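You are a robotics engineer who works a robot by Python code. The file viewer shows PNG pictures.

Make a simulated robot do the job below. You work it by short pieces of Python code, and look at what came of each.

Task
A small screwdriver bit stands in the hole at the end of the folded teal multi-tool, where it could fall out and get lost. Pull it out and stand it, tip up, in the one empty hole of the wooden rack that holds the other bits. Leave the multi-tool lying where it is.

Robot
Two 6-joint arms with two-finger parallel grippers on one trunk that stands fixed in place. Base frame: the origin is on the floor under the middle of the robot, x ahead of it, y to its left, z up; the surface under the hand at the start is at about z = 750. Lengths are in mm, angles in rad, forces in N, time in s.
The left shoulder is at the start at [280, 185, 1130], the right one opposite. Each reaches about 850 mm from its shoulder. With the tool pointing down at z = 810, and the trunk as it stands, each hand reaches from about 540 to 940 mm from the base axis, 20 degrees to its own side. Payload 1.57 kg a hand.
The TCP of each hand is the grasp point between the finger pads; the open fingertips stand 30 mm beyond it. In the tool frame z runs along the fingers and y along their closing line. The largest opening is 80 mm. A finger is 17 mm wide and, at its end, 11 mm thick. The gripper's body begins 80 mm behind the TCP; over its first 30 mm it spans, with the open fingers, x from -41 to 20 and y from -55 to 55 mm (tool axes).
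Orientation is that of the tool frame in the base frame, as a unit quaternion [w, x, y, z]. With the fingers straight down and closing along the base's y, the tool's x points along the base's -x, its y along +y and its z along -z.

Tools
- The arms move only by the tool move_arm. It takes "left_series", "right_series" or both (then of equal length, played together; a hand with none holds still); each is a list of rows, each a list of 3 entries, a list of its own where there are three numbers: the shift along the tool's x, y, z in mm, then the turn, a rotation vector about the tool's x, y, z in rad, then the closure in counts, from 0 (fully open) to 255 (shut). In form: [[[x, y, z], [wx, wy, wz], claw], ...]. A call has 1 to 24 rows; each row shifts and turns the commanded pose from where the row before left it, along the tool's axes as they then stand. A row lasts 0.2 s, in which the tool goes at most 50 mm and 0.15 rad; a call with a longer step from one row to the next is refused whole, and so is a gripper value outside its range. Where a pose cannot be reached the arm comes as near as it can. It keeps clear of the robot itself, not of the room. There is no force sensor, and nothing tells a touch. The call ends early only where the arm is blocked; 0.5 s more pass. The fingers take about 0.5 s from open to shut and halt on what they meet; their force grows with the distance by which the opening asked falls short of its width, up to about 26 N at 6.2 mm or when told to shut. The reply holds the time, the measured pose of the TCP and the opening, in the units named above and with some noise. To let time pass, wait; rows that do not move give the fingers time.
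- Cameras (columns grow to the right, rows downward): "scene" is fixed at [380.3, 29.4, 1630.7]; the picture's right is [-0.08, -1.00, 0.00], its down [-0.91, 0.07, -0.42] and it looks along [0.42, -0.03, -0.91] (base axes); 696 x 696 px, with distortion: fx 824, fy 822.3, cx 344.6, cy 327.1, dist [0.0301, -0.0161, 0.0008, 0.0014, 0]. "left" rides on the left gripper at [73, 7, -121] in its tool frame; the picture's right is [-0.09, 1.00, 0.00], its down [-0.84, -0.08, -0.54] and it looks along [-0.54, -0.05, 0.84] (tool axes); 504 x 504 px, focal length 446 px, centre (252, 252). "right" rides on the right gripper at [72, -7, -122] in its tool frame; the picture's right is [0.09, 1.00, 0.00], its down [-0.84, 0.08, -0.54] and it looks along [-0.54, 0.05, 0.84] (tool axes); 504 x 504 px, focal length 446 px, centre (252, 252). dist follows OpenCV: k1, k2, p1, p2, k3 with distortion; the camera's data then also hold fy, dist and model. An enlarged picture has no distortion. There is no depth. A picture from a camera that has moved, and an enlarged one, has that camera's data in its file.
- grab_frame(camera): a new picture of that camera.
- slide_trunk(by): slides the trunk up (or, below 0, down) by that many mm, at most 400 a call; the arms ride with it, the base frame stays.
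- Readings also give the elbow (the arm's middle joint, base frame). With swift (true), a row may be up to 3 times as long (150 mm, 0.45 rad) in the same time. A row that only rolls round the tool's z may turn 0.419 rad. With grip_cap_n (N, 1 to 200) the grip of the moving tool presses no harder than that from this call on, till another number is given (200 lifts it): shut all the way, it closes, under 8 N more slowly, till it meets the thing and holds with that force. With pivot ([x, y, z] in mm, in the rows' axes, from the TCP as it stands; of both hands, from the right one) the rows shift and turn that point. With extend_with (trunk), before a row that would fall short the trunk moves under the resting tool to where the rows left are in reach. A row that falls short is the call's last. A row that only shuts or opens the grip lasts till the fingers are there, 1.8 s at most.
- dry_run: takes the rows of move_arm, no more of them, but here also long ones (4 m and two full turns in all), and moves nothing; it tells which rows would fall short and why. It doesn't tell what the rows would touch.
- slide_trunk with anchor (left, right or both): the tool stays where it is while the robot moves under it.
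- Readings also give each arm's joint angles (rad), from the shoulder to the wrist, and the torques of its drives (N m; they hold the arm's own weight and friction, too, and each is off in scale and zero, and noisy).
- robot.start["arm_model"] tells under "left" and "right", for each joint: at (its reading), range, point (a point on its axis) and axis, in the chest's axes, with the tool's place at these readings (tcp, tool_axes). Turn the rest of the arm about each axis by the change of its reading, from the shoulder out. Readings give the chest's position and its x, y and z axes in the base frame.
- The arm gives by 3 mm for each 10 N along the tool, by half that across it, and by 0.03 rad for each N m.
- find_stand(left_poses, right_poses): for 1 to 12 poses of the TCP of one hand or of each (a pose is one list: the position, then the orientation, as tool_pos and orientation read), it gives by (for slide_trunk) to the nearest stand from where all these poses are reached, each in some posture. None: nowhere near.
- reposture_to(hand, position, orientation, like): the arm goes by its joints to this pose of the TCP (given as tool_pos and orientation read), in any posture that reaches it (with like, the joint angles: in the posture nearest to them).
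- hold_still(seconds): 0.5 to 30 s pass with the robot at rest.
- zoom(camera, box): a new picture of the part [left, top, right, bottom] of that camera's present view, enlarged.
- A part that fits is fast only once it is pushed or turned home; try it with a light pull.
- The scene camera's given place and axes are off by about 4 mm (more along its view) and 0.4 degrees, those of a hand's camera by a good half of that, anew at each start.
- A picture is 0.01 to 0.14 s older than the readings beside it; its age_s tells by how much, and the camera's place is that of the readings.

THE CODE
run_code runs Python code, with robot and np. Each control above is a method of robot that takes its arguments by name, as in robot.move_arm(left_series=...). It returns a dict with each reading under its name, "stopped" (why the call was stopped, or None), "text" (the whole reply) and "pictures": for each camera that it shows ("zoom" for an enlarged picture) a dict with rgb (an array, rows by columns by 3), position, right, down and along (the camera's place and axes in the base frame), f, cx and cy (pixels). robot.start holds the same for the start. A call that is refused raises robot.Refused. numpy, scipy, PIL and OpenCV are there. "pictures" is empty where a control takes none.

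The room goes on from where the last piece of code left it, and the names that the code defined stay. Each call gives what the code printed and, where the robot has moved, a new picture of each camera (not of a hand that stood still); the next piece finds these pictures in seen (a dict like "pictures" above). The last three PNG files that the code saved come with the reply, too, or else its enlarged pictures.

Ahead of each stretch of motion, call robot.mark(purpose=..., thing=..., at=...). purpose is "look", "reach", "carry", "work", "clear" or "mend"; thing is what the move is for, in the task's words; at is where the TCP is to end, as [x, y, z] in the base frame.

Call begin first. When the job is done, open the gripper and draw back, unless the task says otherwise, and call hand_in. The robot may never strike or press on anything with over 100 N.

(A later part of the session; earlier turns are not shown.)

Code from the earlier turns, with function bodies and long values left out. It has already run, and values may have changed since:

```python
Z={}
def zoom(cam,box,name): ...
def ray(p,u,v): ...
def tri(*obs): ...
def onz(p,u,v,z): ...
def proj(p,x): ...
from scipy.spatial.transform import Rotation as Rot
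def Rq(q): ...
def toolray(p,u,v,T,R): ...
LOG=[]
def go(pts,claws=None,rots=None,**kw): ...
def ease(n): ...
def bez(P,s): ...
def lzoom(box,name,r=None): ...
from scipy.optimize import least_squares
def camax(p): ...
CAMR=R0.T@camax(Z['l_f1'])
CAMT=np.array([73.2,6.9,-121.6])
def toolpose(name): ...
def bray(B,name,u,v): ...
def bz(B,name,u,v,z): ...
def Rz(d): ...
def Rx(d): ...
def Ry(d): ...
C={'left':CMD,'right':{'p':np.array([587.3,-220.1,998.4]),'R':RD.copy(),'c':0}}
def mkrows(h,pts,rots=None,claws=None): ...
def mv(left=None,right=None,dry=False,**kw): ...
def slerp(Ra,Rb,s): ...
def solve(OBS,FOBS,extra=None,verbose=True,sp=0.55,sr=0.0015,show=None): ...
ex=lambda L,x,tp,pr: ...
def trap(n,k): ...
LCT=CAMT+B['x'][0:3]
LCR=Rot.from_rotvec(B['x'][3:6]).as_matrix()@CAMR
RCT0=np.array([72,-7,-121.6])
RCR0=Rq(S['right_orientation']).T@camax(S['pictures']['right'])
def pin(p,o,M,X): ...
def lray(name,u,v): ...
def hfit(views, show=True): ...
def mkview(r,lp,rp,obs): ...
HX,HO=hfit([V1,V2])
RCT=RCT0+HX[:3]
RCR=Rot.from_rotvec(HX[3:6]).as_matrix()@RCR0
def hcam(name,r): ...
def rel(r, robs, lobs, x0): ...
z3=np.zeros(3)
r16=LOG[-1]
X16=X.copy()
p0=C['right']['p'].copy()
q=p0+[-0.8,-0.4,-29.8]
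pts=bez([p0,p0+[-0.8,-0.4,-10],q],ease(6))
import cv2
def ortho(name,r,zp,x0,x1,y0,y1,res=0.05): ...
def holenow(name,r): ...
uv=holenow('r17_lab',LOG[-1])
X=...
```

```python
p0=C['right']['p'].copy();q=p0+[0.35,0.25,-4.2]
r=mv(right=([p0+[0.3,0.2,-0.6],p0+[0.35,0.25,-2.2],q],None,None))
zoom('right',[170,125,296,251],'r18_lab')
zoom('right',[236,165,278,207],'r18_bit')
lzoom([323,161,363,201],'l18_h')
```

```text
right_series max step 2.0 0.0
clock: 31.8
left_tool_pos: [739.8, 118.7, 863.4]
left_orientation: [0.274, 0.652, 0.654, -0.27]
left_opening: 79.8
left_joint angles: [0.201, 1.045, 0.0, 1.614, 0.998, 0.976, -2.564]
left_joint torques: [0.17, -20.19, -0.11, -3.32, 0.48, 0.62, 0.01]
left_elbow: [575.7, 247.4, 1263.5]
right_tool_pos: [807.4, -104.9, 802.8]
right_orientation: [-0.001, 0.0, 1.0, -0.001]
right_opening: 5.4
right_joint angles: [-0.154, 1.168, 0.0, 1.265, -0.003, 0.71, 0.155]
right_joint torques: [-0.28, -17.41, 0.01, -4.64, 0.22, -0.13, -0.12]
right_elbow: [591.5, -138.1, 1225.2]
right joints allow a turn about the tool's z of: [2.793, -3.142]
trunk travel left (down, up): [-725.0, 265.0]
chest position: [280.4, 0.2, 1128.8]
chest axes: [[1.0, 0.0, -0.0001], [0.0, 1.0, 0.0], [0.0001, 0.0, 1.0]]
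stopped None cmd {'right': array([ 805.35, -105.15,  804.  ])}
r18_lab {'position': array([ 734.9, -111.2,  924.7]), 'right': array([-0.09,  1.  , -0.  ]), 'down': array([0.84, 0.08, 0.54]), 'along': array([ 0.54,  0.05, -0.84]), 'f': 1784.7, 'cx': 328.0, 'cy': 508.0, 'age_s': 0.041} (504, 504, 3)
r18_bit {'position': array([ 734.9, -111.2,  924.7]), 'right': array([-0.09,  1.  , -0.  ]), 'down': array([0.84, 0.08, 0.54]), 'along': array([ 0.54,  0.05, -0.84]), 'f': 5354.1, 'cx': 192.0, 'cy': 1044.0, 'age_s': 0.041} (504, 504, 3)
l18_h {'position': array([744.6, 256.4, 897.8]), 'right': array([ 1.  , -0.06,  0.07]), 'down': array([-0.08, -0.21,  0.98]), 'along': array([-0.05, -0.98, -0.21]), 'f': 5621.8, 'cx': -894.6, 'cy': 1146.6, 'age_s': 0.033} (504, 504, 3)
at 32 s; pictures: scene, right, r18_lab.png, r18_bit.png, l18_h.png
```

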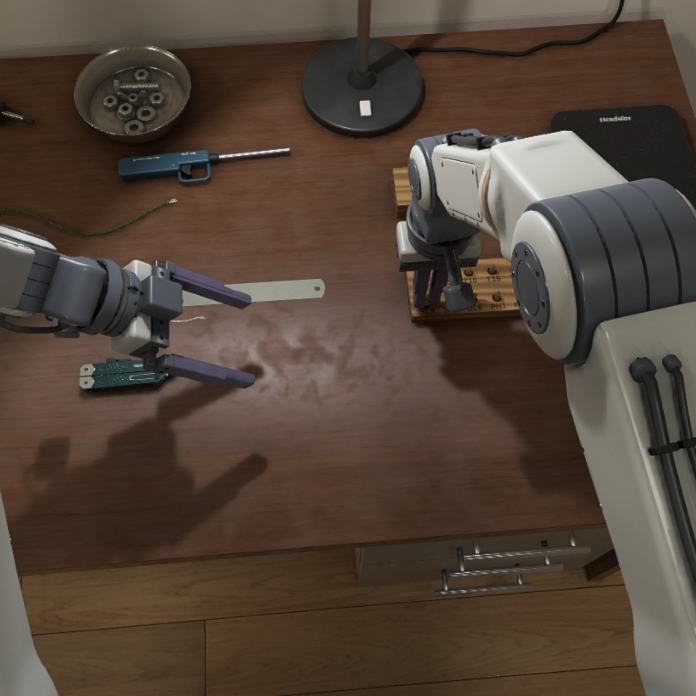

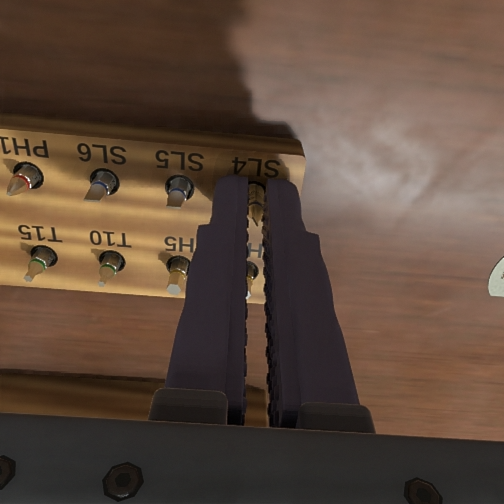

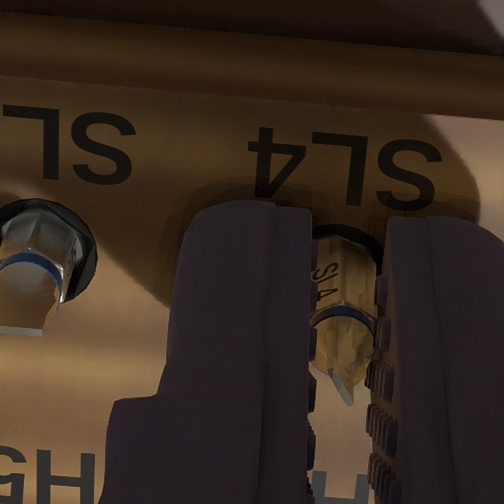

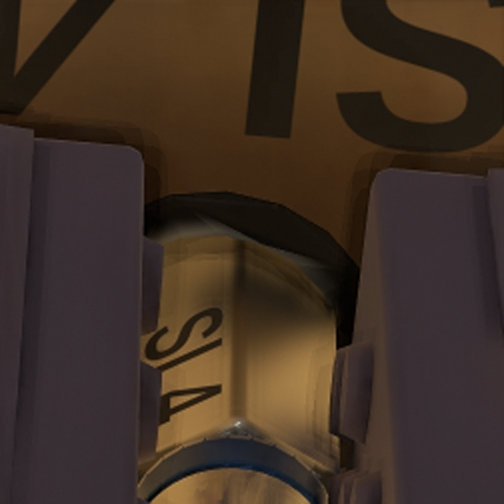

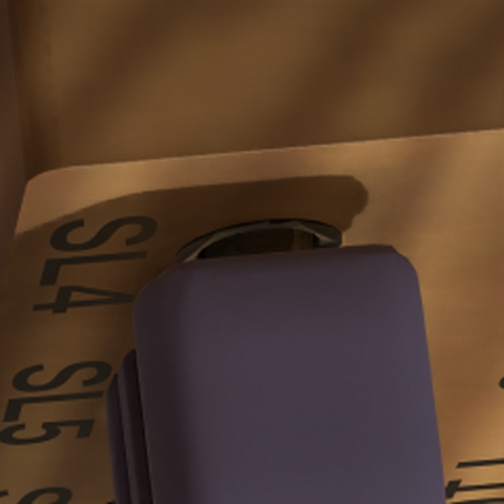

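```python
p0=C['right']['p'].copy();q=p0+[-0.1,-0.25,-4.4]
r=mv(right=(bez([p0,q],ease(3)),None,None))
zoom('right',[170,125,296,251],'r19_lab')
zoom('right',[236,165,278,207],'r19_bit')
lzoom([323,161,363,201],'l19_h')
```

```text
right_series max step 2.2041154688446327 0.0
clock: 32.7
left_tool_pos: [739.8, 118.7, 863.4]
left_orientation: [0.274, 0.652, 0.654, -0.27]
left_opening: 79.8
left_joint angles: [0.201, 1.045, 0.0, 1.614, 0.998, 0.976, -2.564]
left_joint torques: [0.15, -20.22, -0.05, -3.4, 0.48, 0.6, 0.03]
left_elbow: [575.7, 247.4, 1263.5]
right_tool_pos: [806.6, -105.5, 799.6]
right_orientation: [-0.002, 0.0, 1.0, -0.001]
right_opening: 5.4
right_joint angles: [-0.152, 1.176, 0.0, 1.26, -0.003, 0.709, 0.155]
right_joint torques: [-0.5, -17.47, 0.04, -4.55, 0.14, -0.15, -0.06]
right_elbow: [589.0, -135.5, 1224.6]
right joints allow a turn about the tool's z of: [2.793, -3.142]
trunk travel left (down, up): [-725.0, 265.0]
chest position: [280.5, 0.2, 1128.8]
chest axes: [[1.0, 0.0, -0.0001], [0.0, 1.0, 0.0], [0.0001, 0.0, 1.0]]
stopped None cmd {'right': array([ 805.25, -105.4 ,  799.6 ])}
r19_lab {'position': array([ 734.8, -112.7,  922.5]), 'right': array([-0.09,  1.  , -0.  ]), 'down': array([0.84, 0.08, 0.54]), 'along': array([ 0.54,  0.05, -0.84]), 'f': 1784.7, 'cx': 328.0, 'cy': 508.0, 'age_s': 0.041} (504, 504, 3)
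r19_bit {'position': array([ 734.8, -112.7,  922.5]), 'right': array([-0.09,  1.  , -0.  ]), 'down': array([0.84, 0.08, 0.54]), 'along': array([ 0.54,  0.05, -0.84]), 'f': 5354.1, 'cx': 192.0, 'cy': 1044.0, 'age_s': 0.041} (504, 504, 3)
l19_h {'position': array([744.6, 256.4, 897.8]), 'right': array([ 1.  , -0.06,  0.07]), 'down': array([-0.08, -0.21,  0.98]), 'along': array([-0.05, -0.98, -0.21]), 'f': 5621.8, 'cx': -894.6, 'cy': 1146.6, 'age_s': 0.033} (504, 504, 3)
at 33 s; pictures: scene, right, r19_lab.png, r19_bit.png, l19_h.png
```

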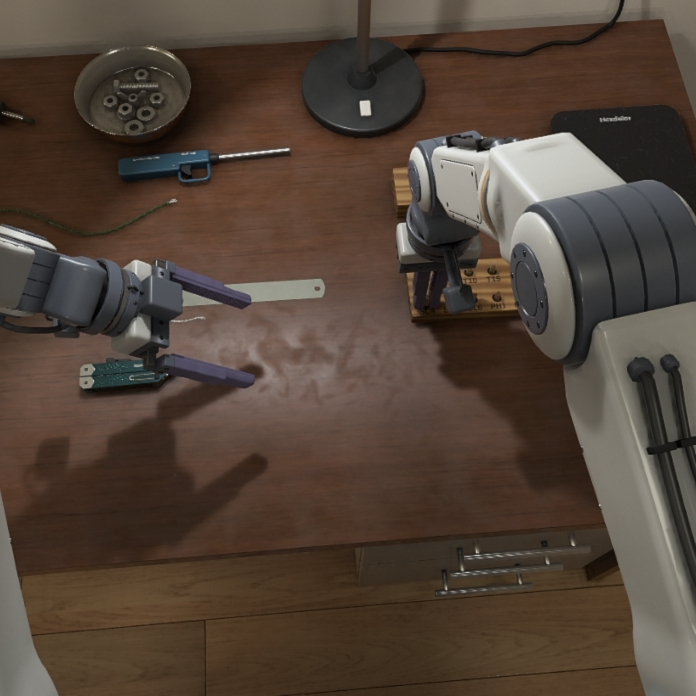

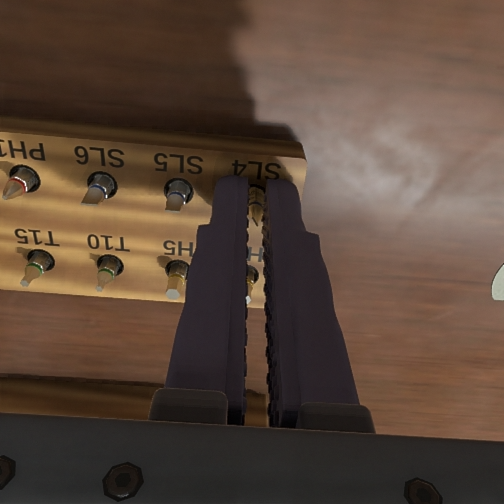

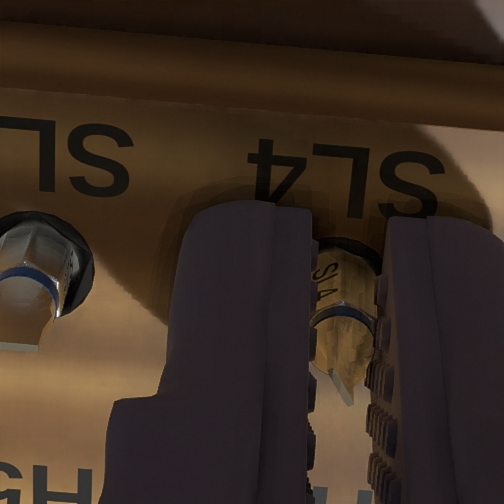

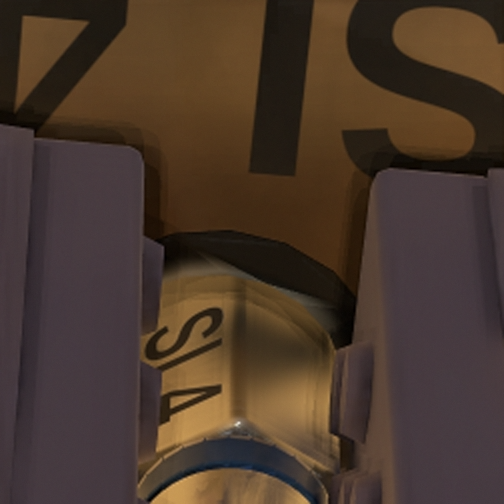

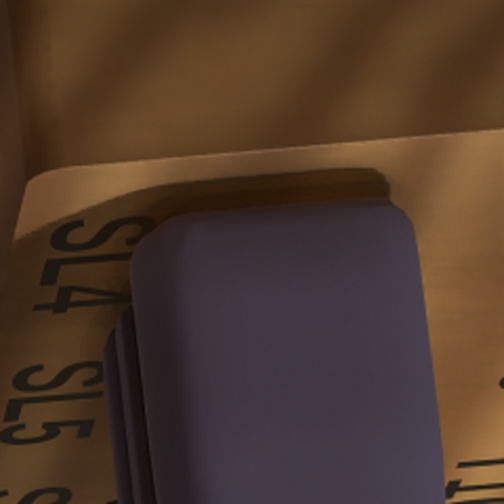

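```python
p0=C['right']['p'].copy();q=p0+[0,-0.1,-1.2]
r=mv(right=([p0*0.4+q*0.6,q],None,None))
robot.mark(purpose='clear',thing='let go of the screwdriver bit in the rack',at=[740,-150,920])
r=mv(right=([q,q],None,[216,212]))
zoom('right',[170,125,296,251],'r20_lab')
zoom('right',[230,165,286,221],'r20_bit')
lzoom([318,161,378,221],'l20_h')
```

```text
right_series max step 0.722495674727565 0.0
clock: 33.2
left_tool_pos: [739.8, 118.7, 863.4]
left_orientation: [0.274, 0.652, 0.654, -0.27]
left_opening: 79.8
left_joint angles: [0.201, 1.045, 0.0, 1.614, 0.998, 0.976, -2.564]
left_joint torques: [0.06, -20.18, 0.04, -3.39, 0.45, 0.62, 0.0]
left_elbow: [575.7, 247.4, 1263.5]
right_tool_pos: [807.4, -104.4, 799.1]
right_orientation: [-0.002, 0.0, 1.0, -0.001]
right_opening: 5.4
right_joint angles: [-0.152, 1.18, 0.0, 1.258, -0.003, 0.709, 0.155]
right_joint torques: [-0.49, -17.53, 0.01, -4.58, 0.15, -0.13, -0.06]
right_elbow: [592.3, -139.5, 1225.0]
right joints allow a turn about the tool's z of: [2.793, -3.142]
trunk travel left (down, up): [-725.0, 265.0]
chest position: [280.5, 0.2, 1128.8]
chest axes: [[1.0, 0.0, -0.0001], [0.0, 1.0, 0.0], [0.0001, 0.0, 1.0]]
stopped None cmd {'right': array([ 805.25, -105.5 ,  798.4 ])}
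right_series max step 0.0 0.0
clock: 34.6
left_tool_pos: [739.7, 118.7, 863.4]
left_orientation: [0.274, 0.652, 0.654, -0.27]
left_opening: 79.8
left_joint angles: [0.201, 1.045, 0.0, 1.614, 0.998, 0.976, -2.564]
left_joint torques: [0.08, -20.15, 0.07, -3.38, 0.48, 0.62, 0.01]
left_elbow: [575.7, 247.4, 1263.5]
right_tool_pos: [807.8, -104.9, 798.3]
right_orientation: [-0.002, 0.0, 1.0, -0.001]
right_opening: 13.4
right_joint angles: [-0.152, 1.183, 0.0, 1.25, -0.003, 0.712, 0.155]
right_joint torques: [-0.44, -17.28, -0.02, -4.48, 0.16, -0.04, -0.09]
right_elbow: [593.8, -136.2, 1221.0]
right joints allow a turn about the tool's z of: [2.793, -3.142]
trunk travel left (down, up): [-725.0, 265.0]
chest position: [280.4, 0.2, 1128.8]
chest axes: [[1.0, 0.0, -0.0001], [0.0, 1.0, 0.0], [0.0001, 0.0, 1.0]]
stopped None cmd {'right': array([ 805.25, -105.5 ,  798.4 ])}
r20_lab {'position': array([ 736.1, -112.2,  919.5]), 'right': array([-0.09,  1.  , -0.  ]), 'down': array([0.84, 0.08, 0.54]), 'along': array([ 0.54,  0.05, -0.84]), 'f': 1784.7, 'cx': 328.0, 'cy': 508.0, 'age_s': 0.022} (504, 504, 3)
r20_bit {'position': array([ 736.1, -112.2,  919.5]), 'right': array([-0.09,  1.  , -0.  ]), 'down': array([0.84, 0.08, 0.54]), 'along': array([ 0.54,  0.05, -0.84]), 'f': 4015.5, 'cx': 198.0, 'cy': 783.0, 'age_s': 0.022} (504, 504, 3)
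l20_h {'position': array([744.5, 256.4, 897.8]), 'right': array([ 1.  , -0.06,  0.07]), 'down': array([-0.08, -0.21,  0.98]), 'along': array([-0.05, -0.98, -0.21]), 'f': 3747.8, 'cx': -554.4, 'cy': 764.4, 'age_s': 0.047} (504, 504, 3)
at 35 s; pictures: scene, right, r20_lab.png, r20_bit.png, l20_h.png
```

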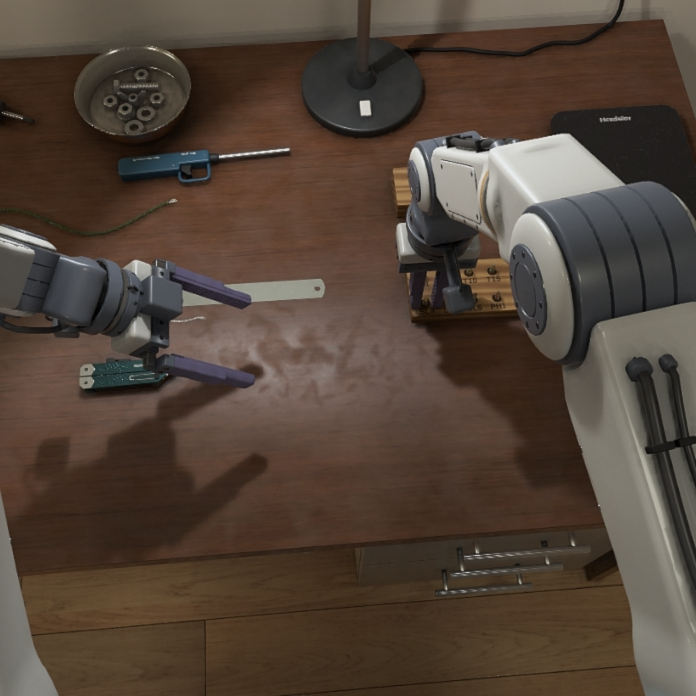

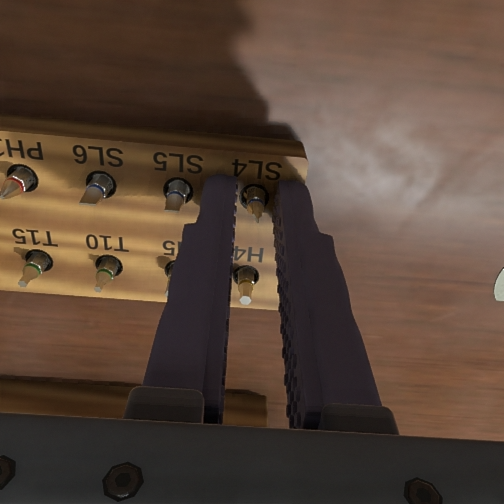

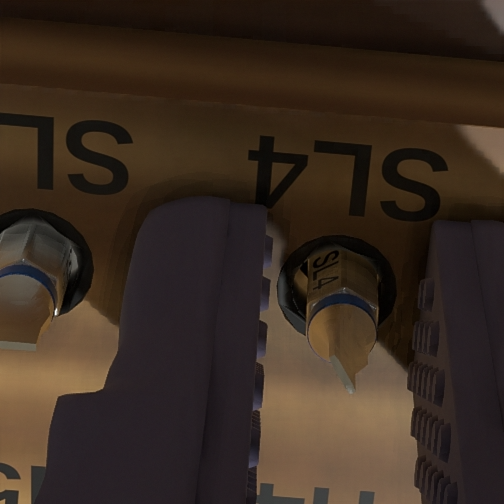

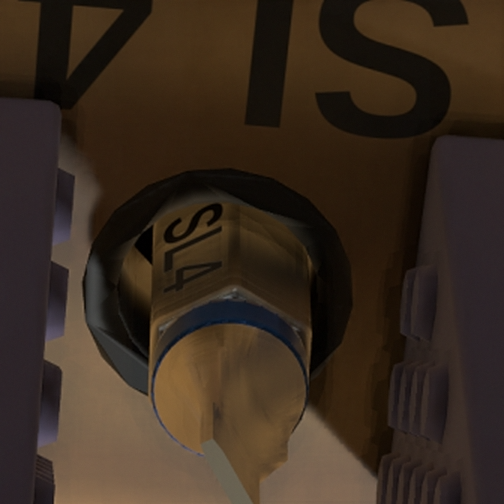

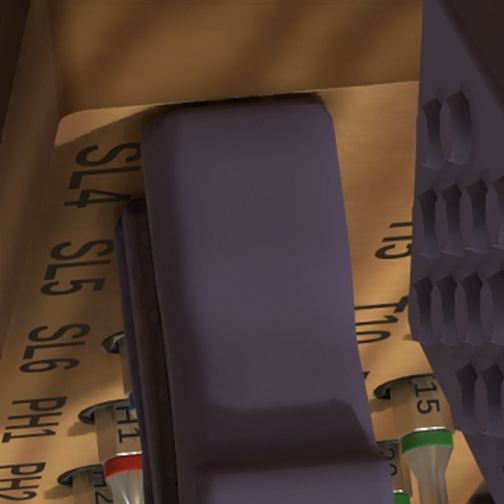

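```python
p0=C['right']['p'].copy()
pts=bez([p0,p0+[0,0,75],p0+[-5,-3,95],[740,-150,920]],ease(8))
cl=[212 if p[2]-p0[2]<45 else 212*max(0,1-(p[2]-p0[2]-45)/65) for p in pts]
print(np.array(pts),cl)
r=mv(right=(pts,None,cl))
lzoom([308,161,378,231],'l21_h')
zoom('scene',[70,315,190,435],'s21_tool')
p=robot.grab_frame(camera='right')['pictures']['right'];u,v=proj(p,[815,-120,770]);zoom('right',[int(u)-60,int(v)-60,int(u)+60,int(v)+60],'r21')
```

```text
[[ 805.24 -105.51  804.55]
 [ 804.98 -105.67  822.08]
 [ 803.18 -106.84  848.2 ]
 [ 795.2  -112.2   877.4 ]
 [ 777.25 -124.42  899.06]
 [ 758.13 -137.52  911.28]
 [ 744.75 -146.73  917.86]
 [ 740.   -150.    920.  ]] [212, 212, np.float64(196.33864414077155), np.float64(101.1188633090119), np.float64(30.47553936519244), 0, 0, 0]
right_series max step 30.738817949102117 0.0
clock: 36.7
left_tool_pos: [739.7, 118.7, 863.4]
left_orientation: [0.274, 0.652, 0.654, -0.27]
left_opening: 79.8
left_joint angles: [0.201, 1.045, 0.0, 1.614, 0.998, 0.976, -2.564]
left_joint torques: [0.16, -20.73, -0.05, -3.1, 0.48, 0.56, 0.01]
left_elbow: [575.7, 247.4, 1263.5]
right_tool_pos: [741.2, -149.6, 922.2]
right_orientation: [0.002, 0.001, 1.0, 0.0]
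right_opening: 79.9
right_joint angles: [-0.079, 0.744, 0.0, 1.705, -0.002, 0.691, 0.079]
right_joint torques: [-0.09, -15.19, -0.02, -3.96, 0.08, 0.02, -0.07]
right_elbow: [526.2, -163.4, 1345.9]
right joints allow a turn about the tool's z of: [2.793, -2.967]
trunk travel left (down, up): [-725.0, 265.0]
chest position: [280.4, 0.2, 1128.8]
chest axes: [[1.0, 0.0001, -0.0001], [-0.0001, 1.0, 0.0], [0.0001, 0.0, 1.0]]
stopped None cmd {'right': array([ 740., -150.,  920.])}
l21_h {'position': array([744.5, 256.4, 897.8]), 'right': array([ 1.  , -0.06,  0.07]), 'down': array([-0.08, -0.21,  0.98]), 'along': array([-0.05, -0.98, -0.21]), 'f': 3212.4, 'cx': -403.2, 'cy': 655.2, 'age_s': 0.029} (504, 504, 3)
s21_tool {'position': array([ 380.3,   29.4, 1630.7]), 'right': array([-0.08, -1.  ,  0.  ]), 'down': array([-0.91,  0.07, -0.42]), 'along': array([ 0.42, -0.03, -0.91]), 'f': 4776.5, 'cx': 1590.2, 'cy': 70.2, 'age_s': 0.048} (696, 696, 3)
r21 {'position': array([ 668.3, -157.2, 1043.1]), 'right': array([-0.09,  1.  , -0.  ]), 'down': array([0.83, 0.08, 0.54]), 'along': array([ 0.54,  0.05, -0.84]), 'f': 1873.9, 'cx': 109.2, 'cy': 394.8, 'age_s': 0.037} (504, 504, 3)
at 37 s; pictures: scene, right, l21_h.png, s21_tool.png, r21.png
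```

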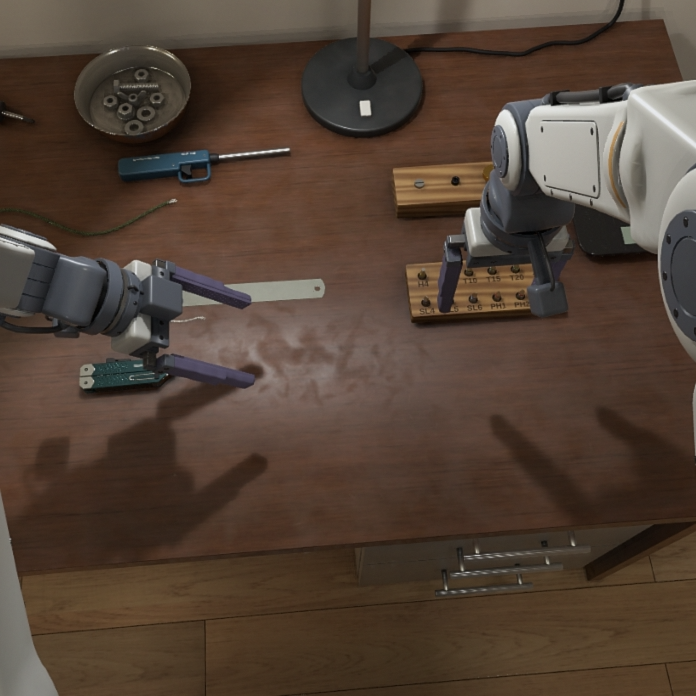

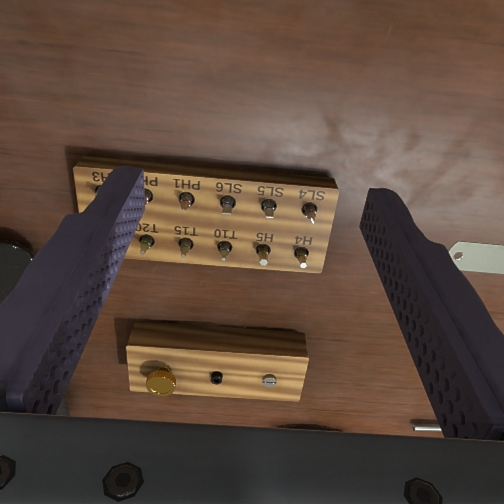

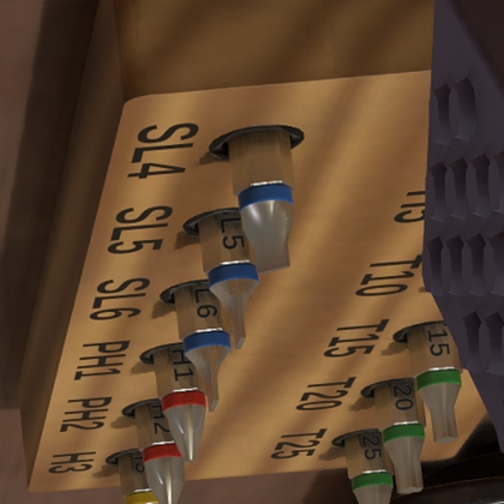

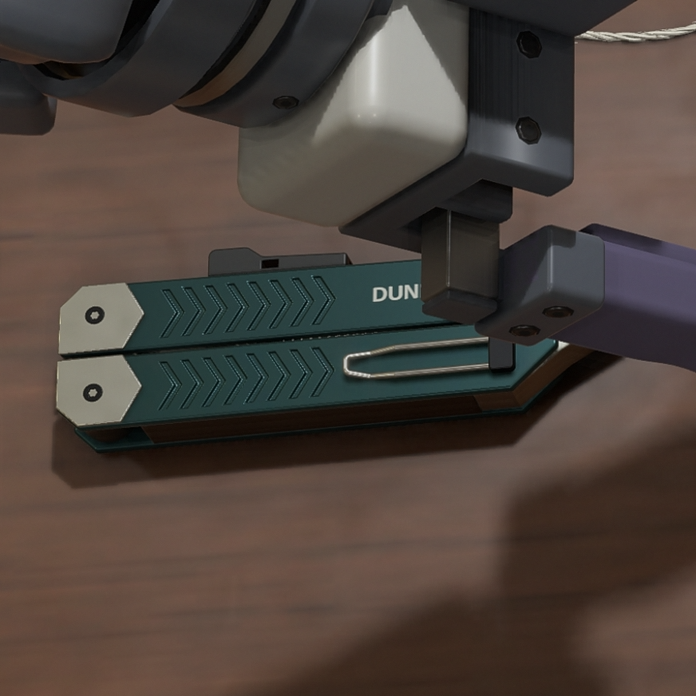

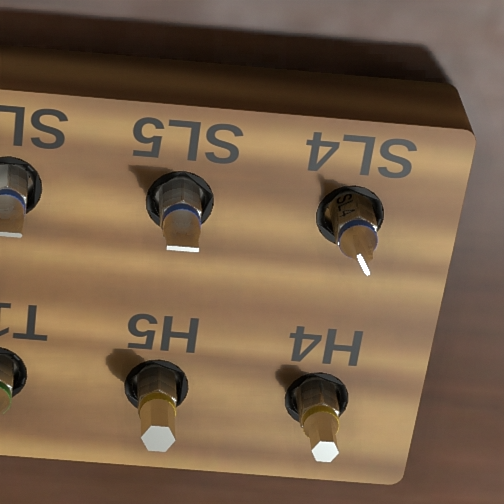

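```python
r=LOG[-1]
def tri2(a,b):
    A=np.zeros((3,3));bb=np.zeros(3)
    for n,u,v in (a,b):
        o,M,_,_=hcam(n,r);p=Z[n];d=M@np.array([(u-p['cx'])/p['f'],(v-p['cy'])/p['f'],1]);d/=np.linalg.norm(d);Q=np.eye(3)-np.outer(d,d);A+=Q;bb+=Q@o
    return np.linalg.solve(A,bb)
t4=tri2(('l21_h',273,269),('r21',363.5,264.5));h4=tri2(('l21_h',256.5,142.5),('r21',350,215));t5=tri2(('l21_h',241,343),('r21',183,249))
print('SL4 tip',t4,'hole',h4,'SL5 tip',t5,'tip-hole',t4-h4)
print('multi-tool shift',onz('s21_tool',94.5,315.5,765)-onz('s_tool',92,316,765))
```

```text
SL4 tip [ 806.   -105.46  783.28] hole [ 805.75 -105.96  767.39] SL5 tip [ 805.91 -133.92  783.37] tip-hole [ 0.25  0.5  15.9 ]
multi-tool shift [ 0.07 -0.48  0.  ]
at 37 s; pictures: none, as the robot has not moved
```

Request:
hand_in()

```text
Handed in.
```

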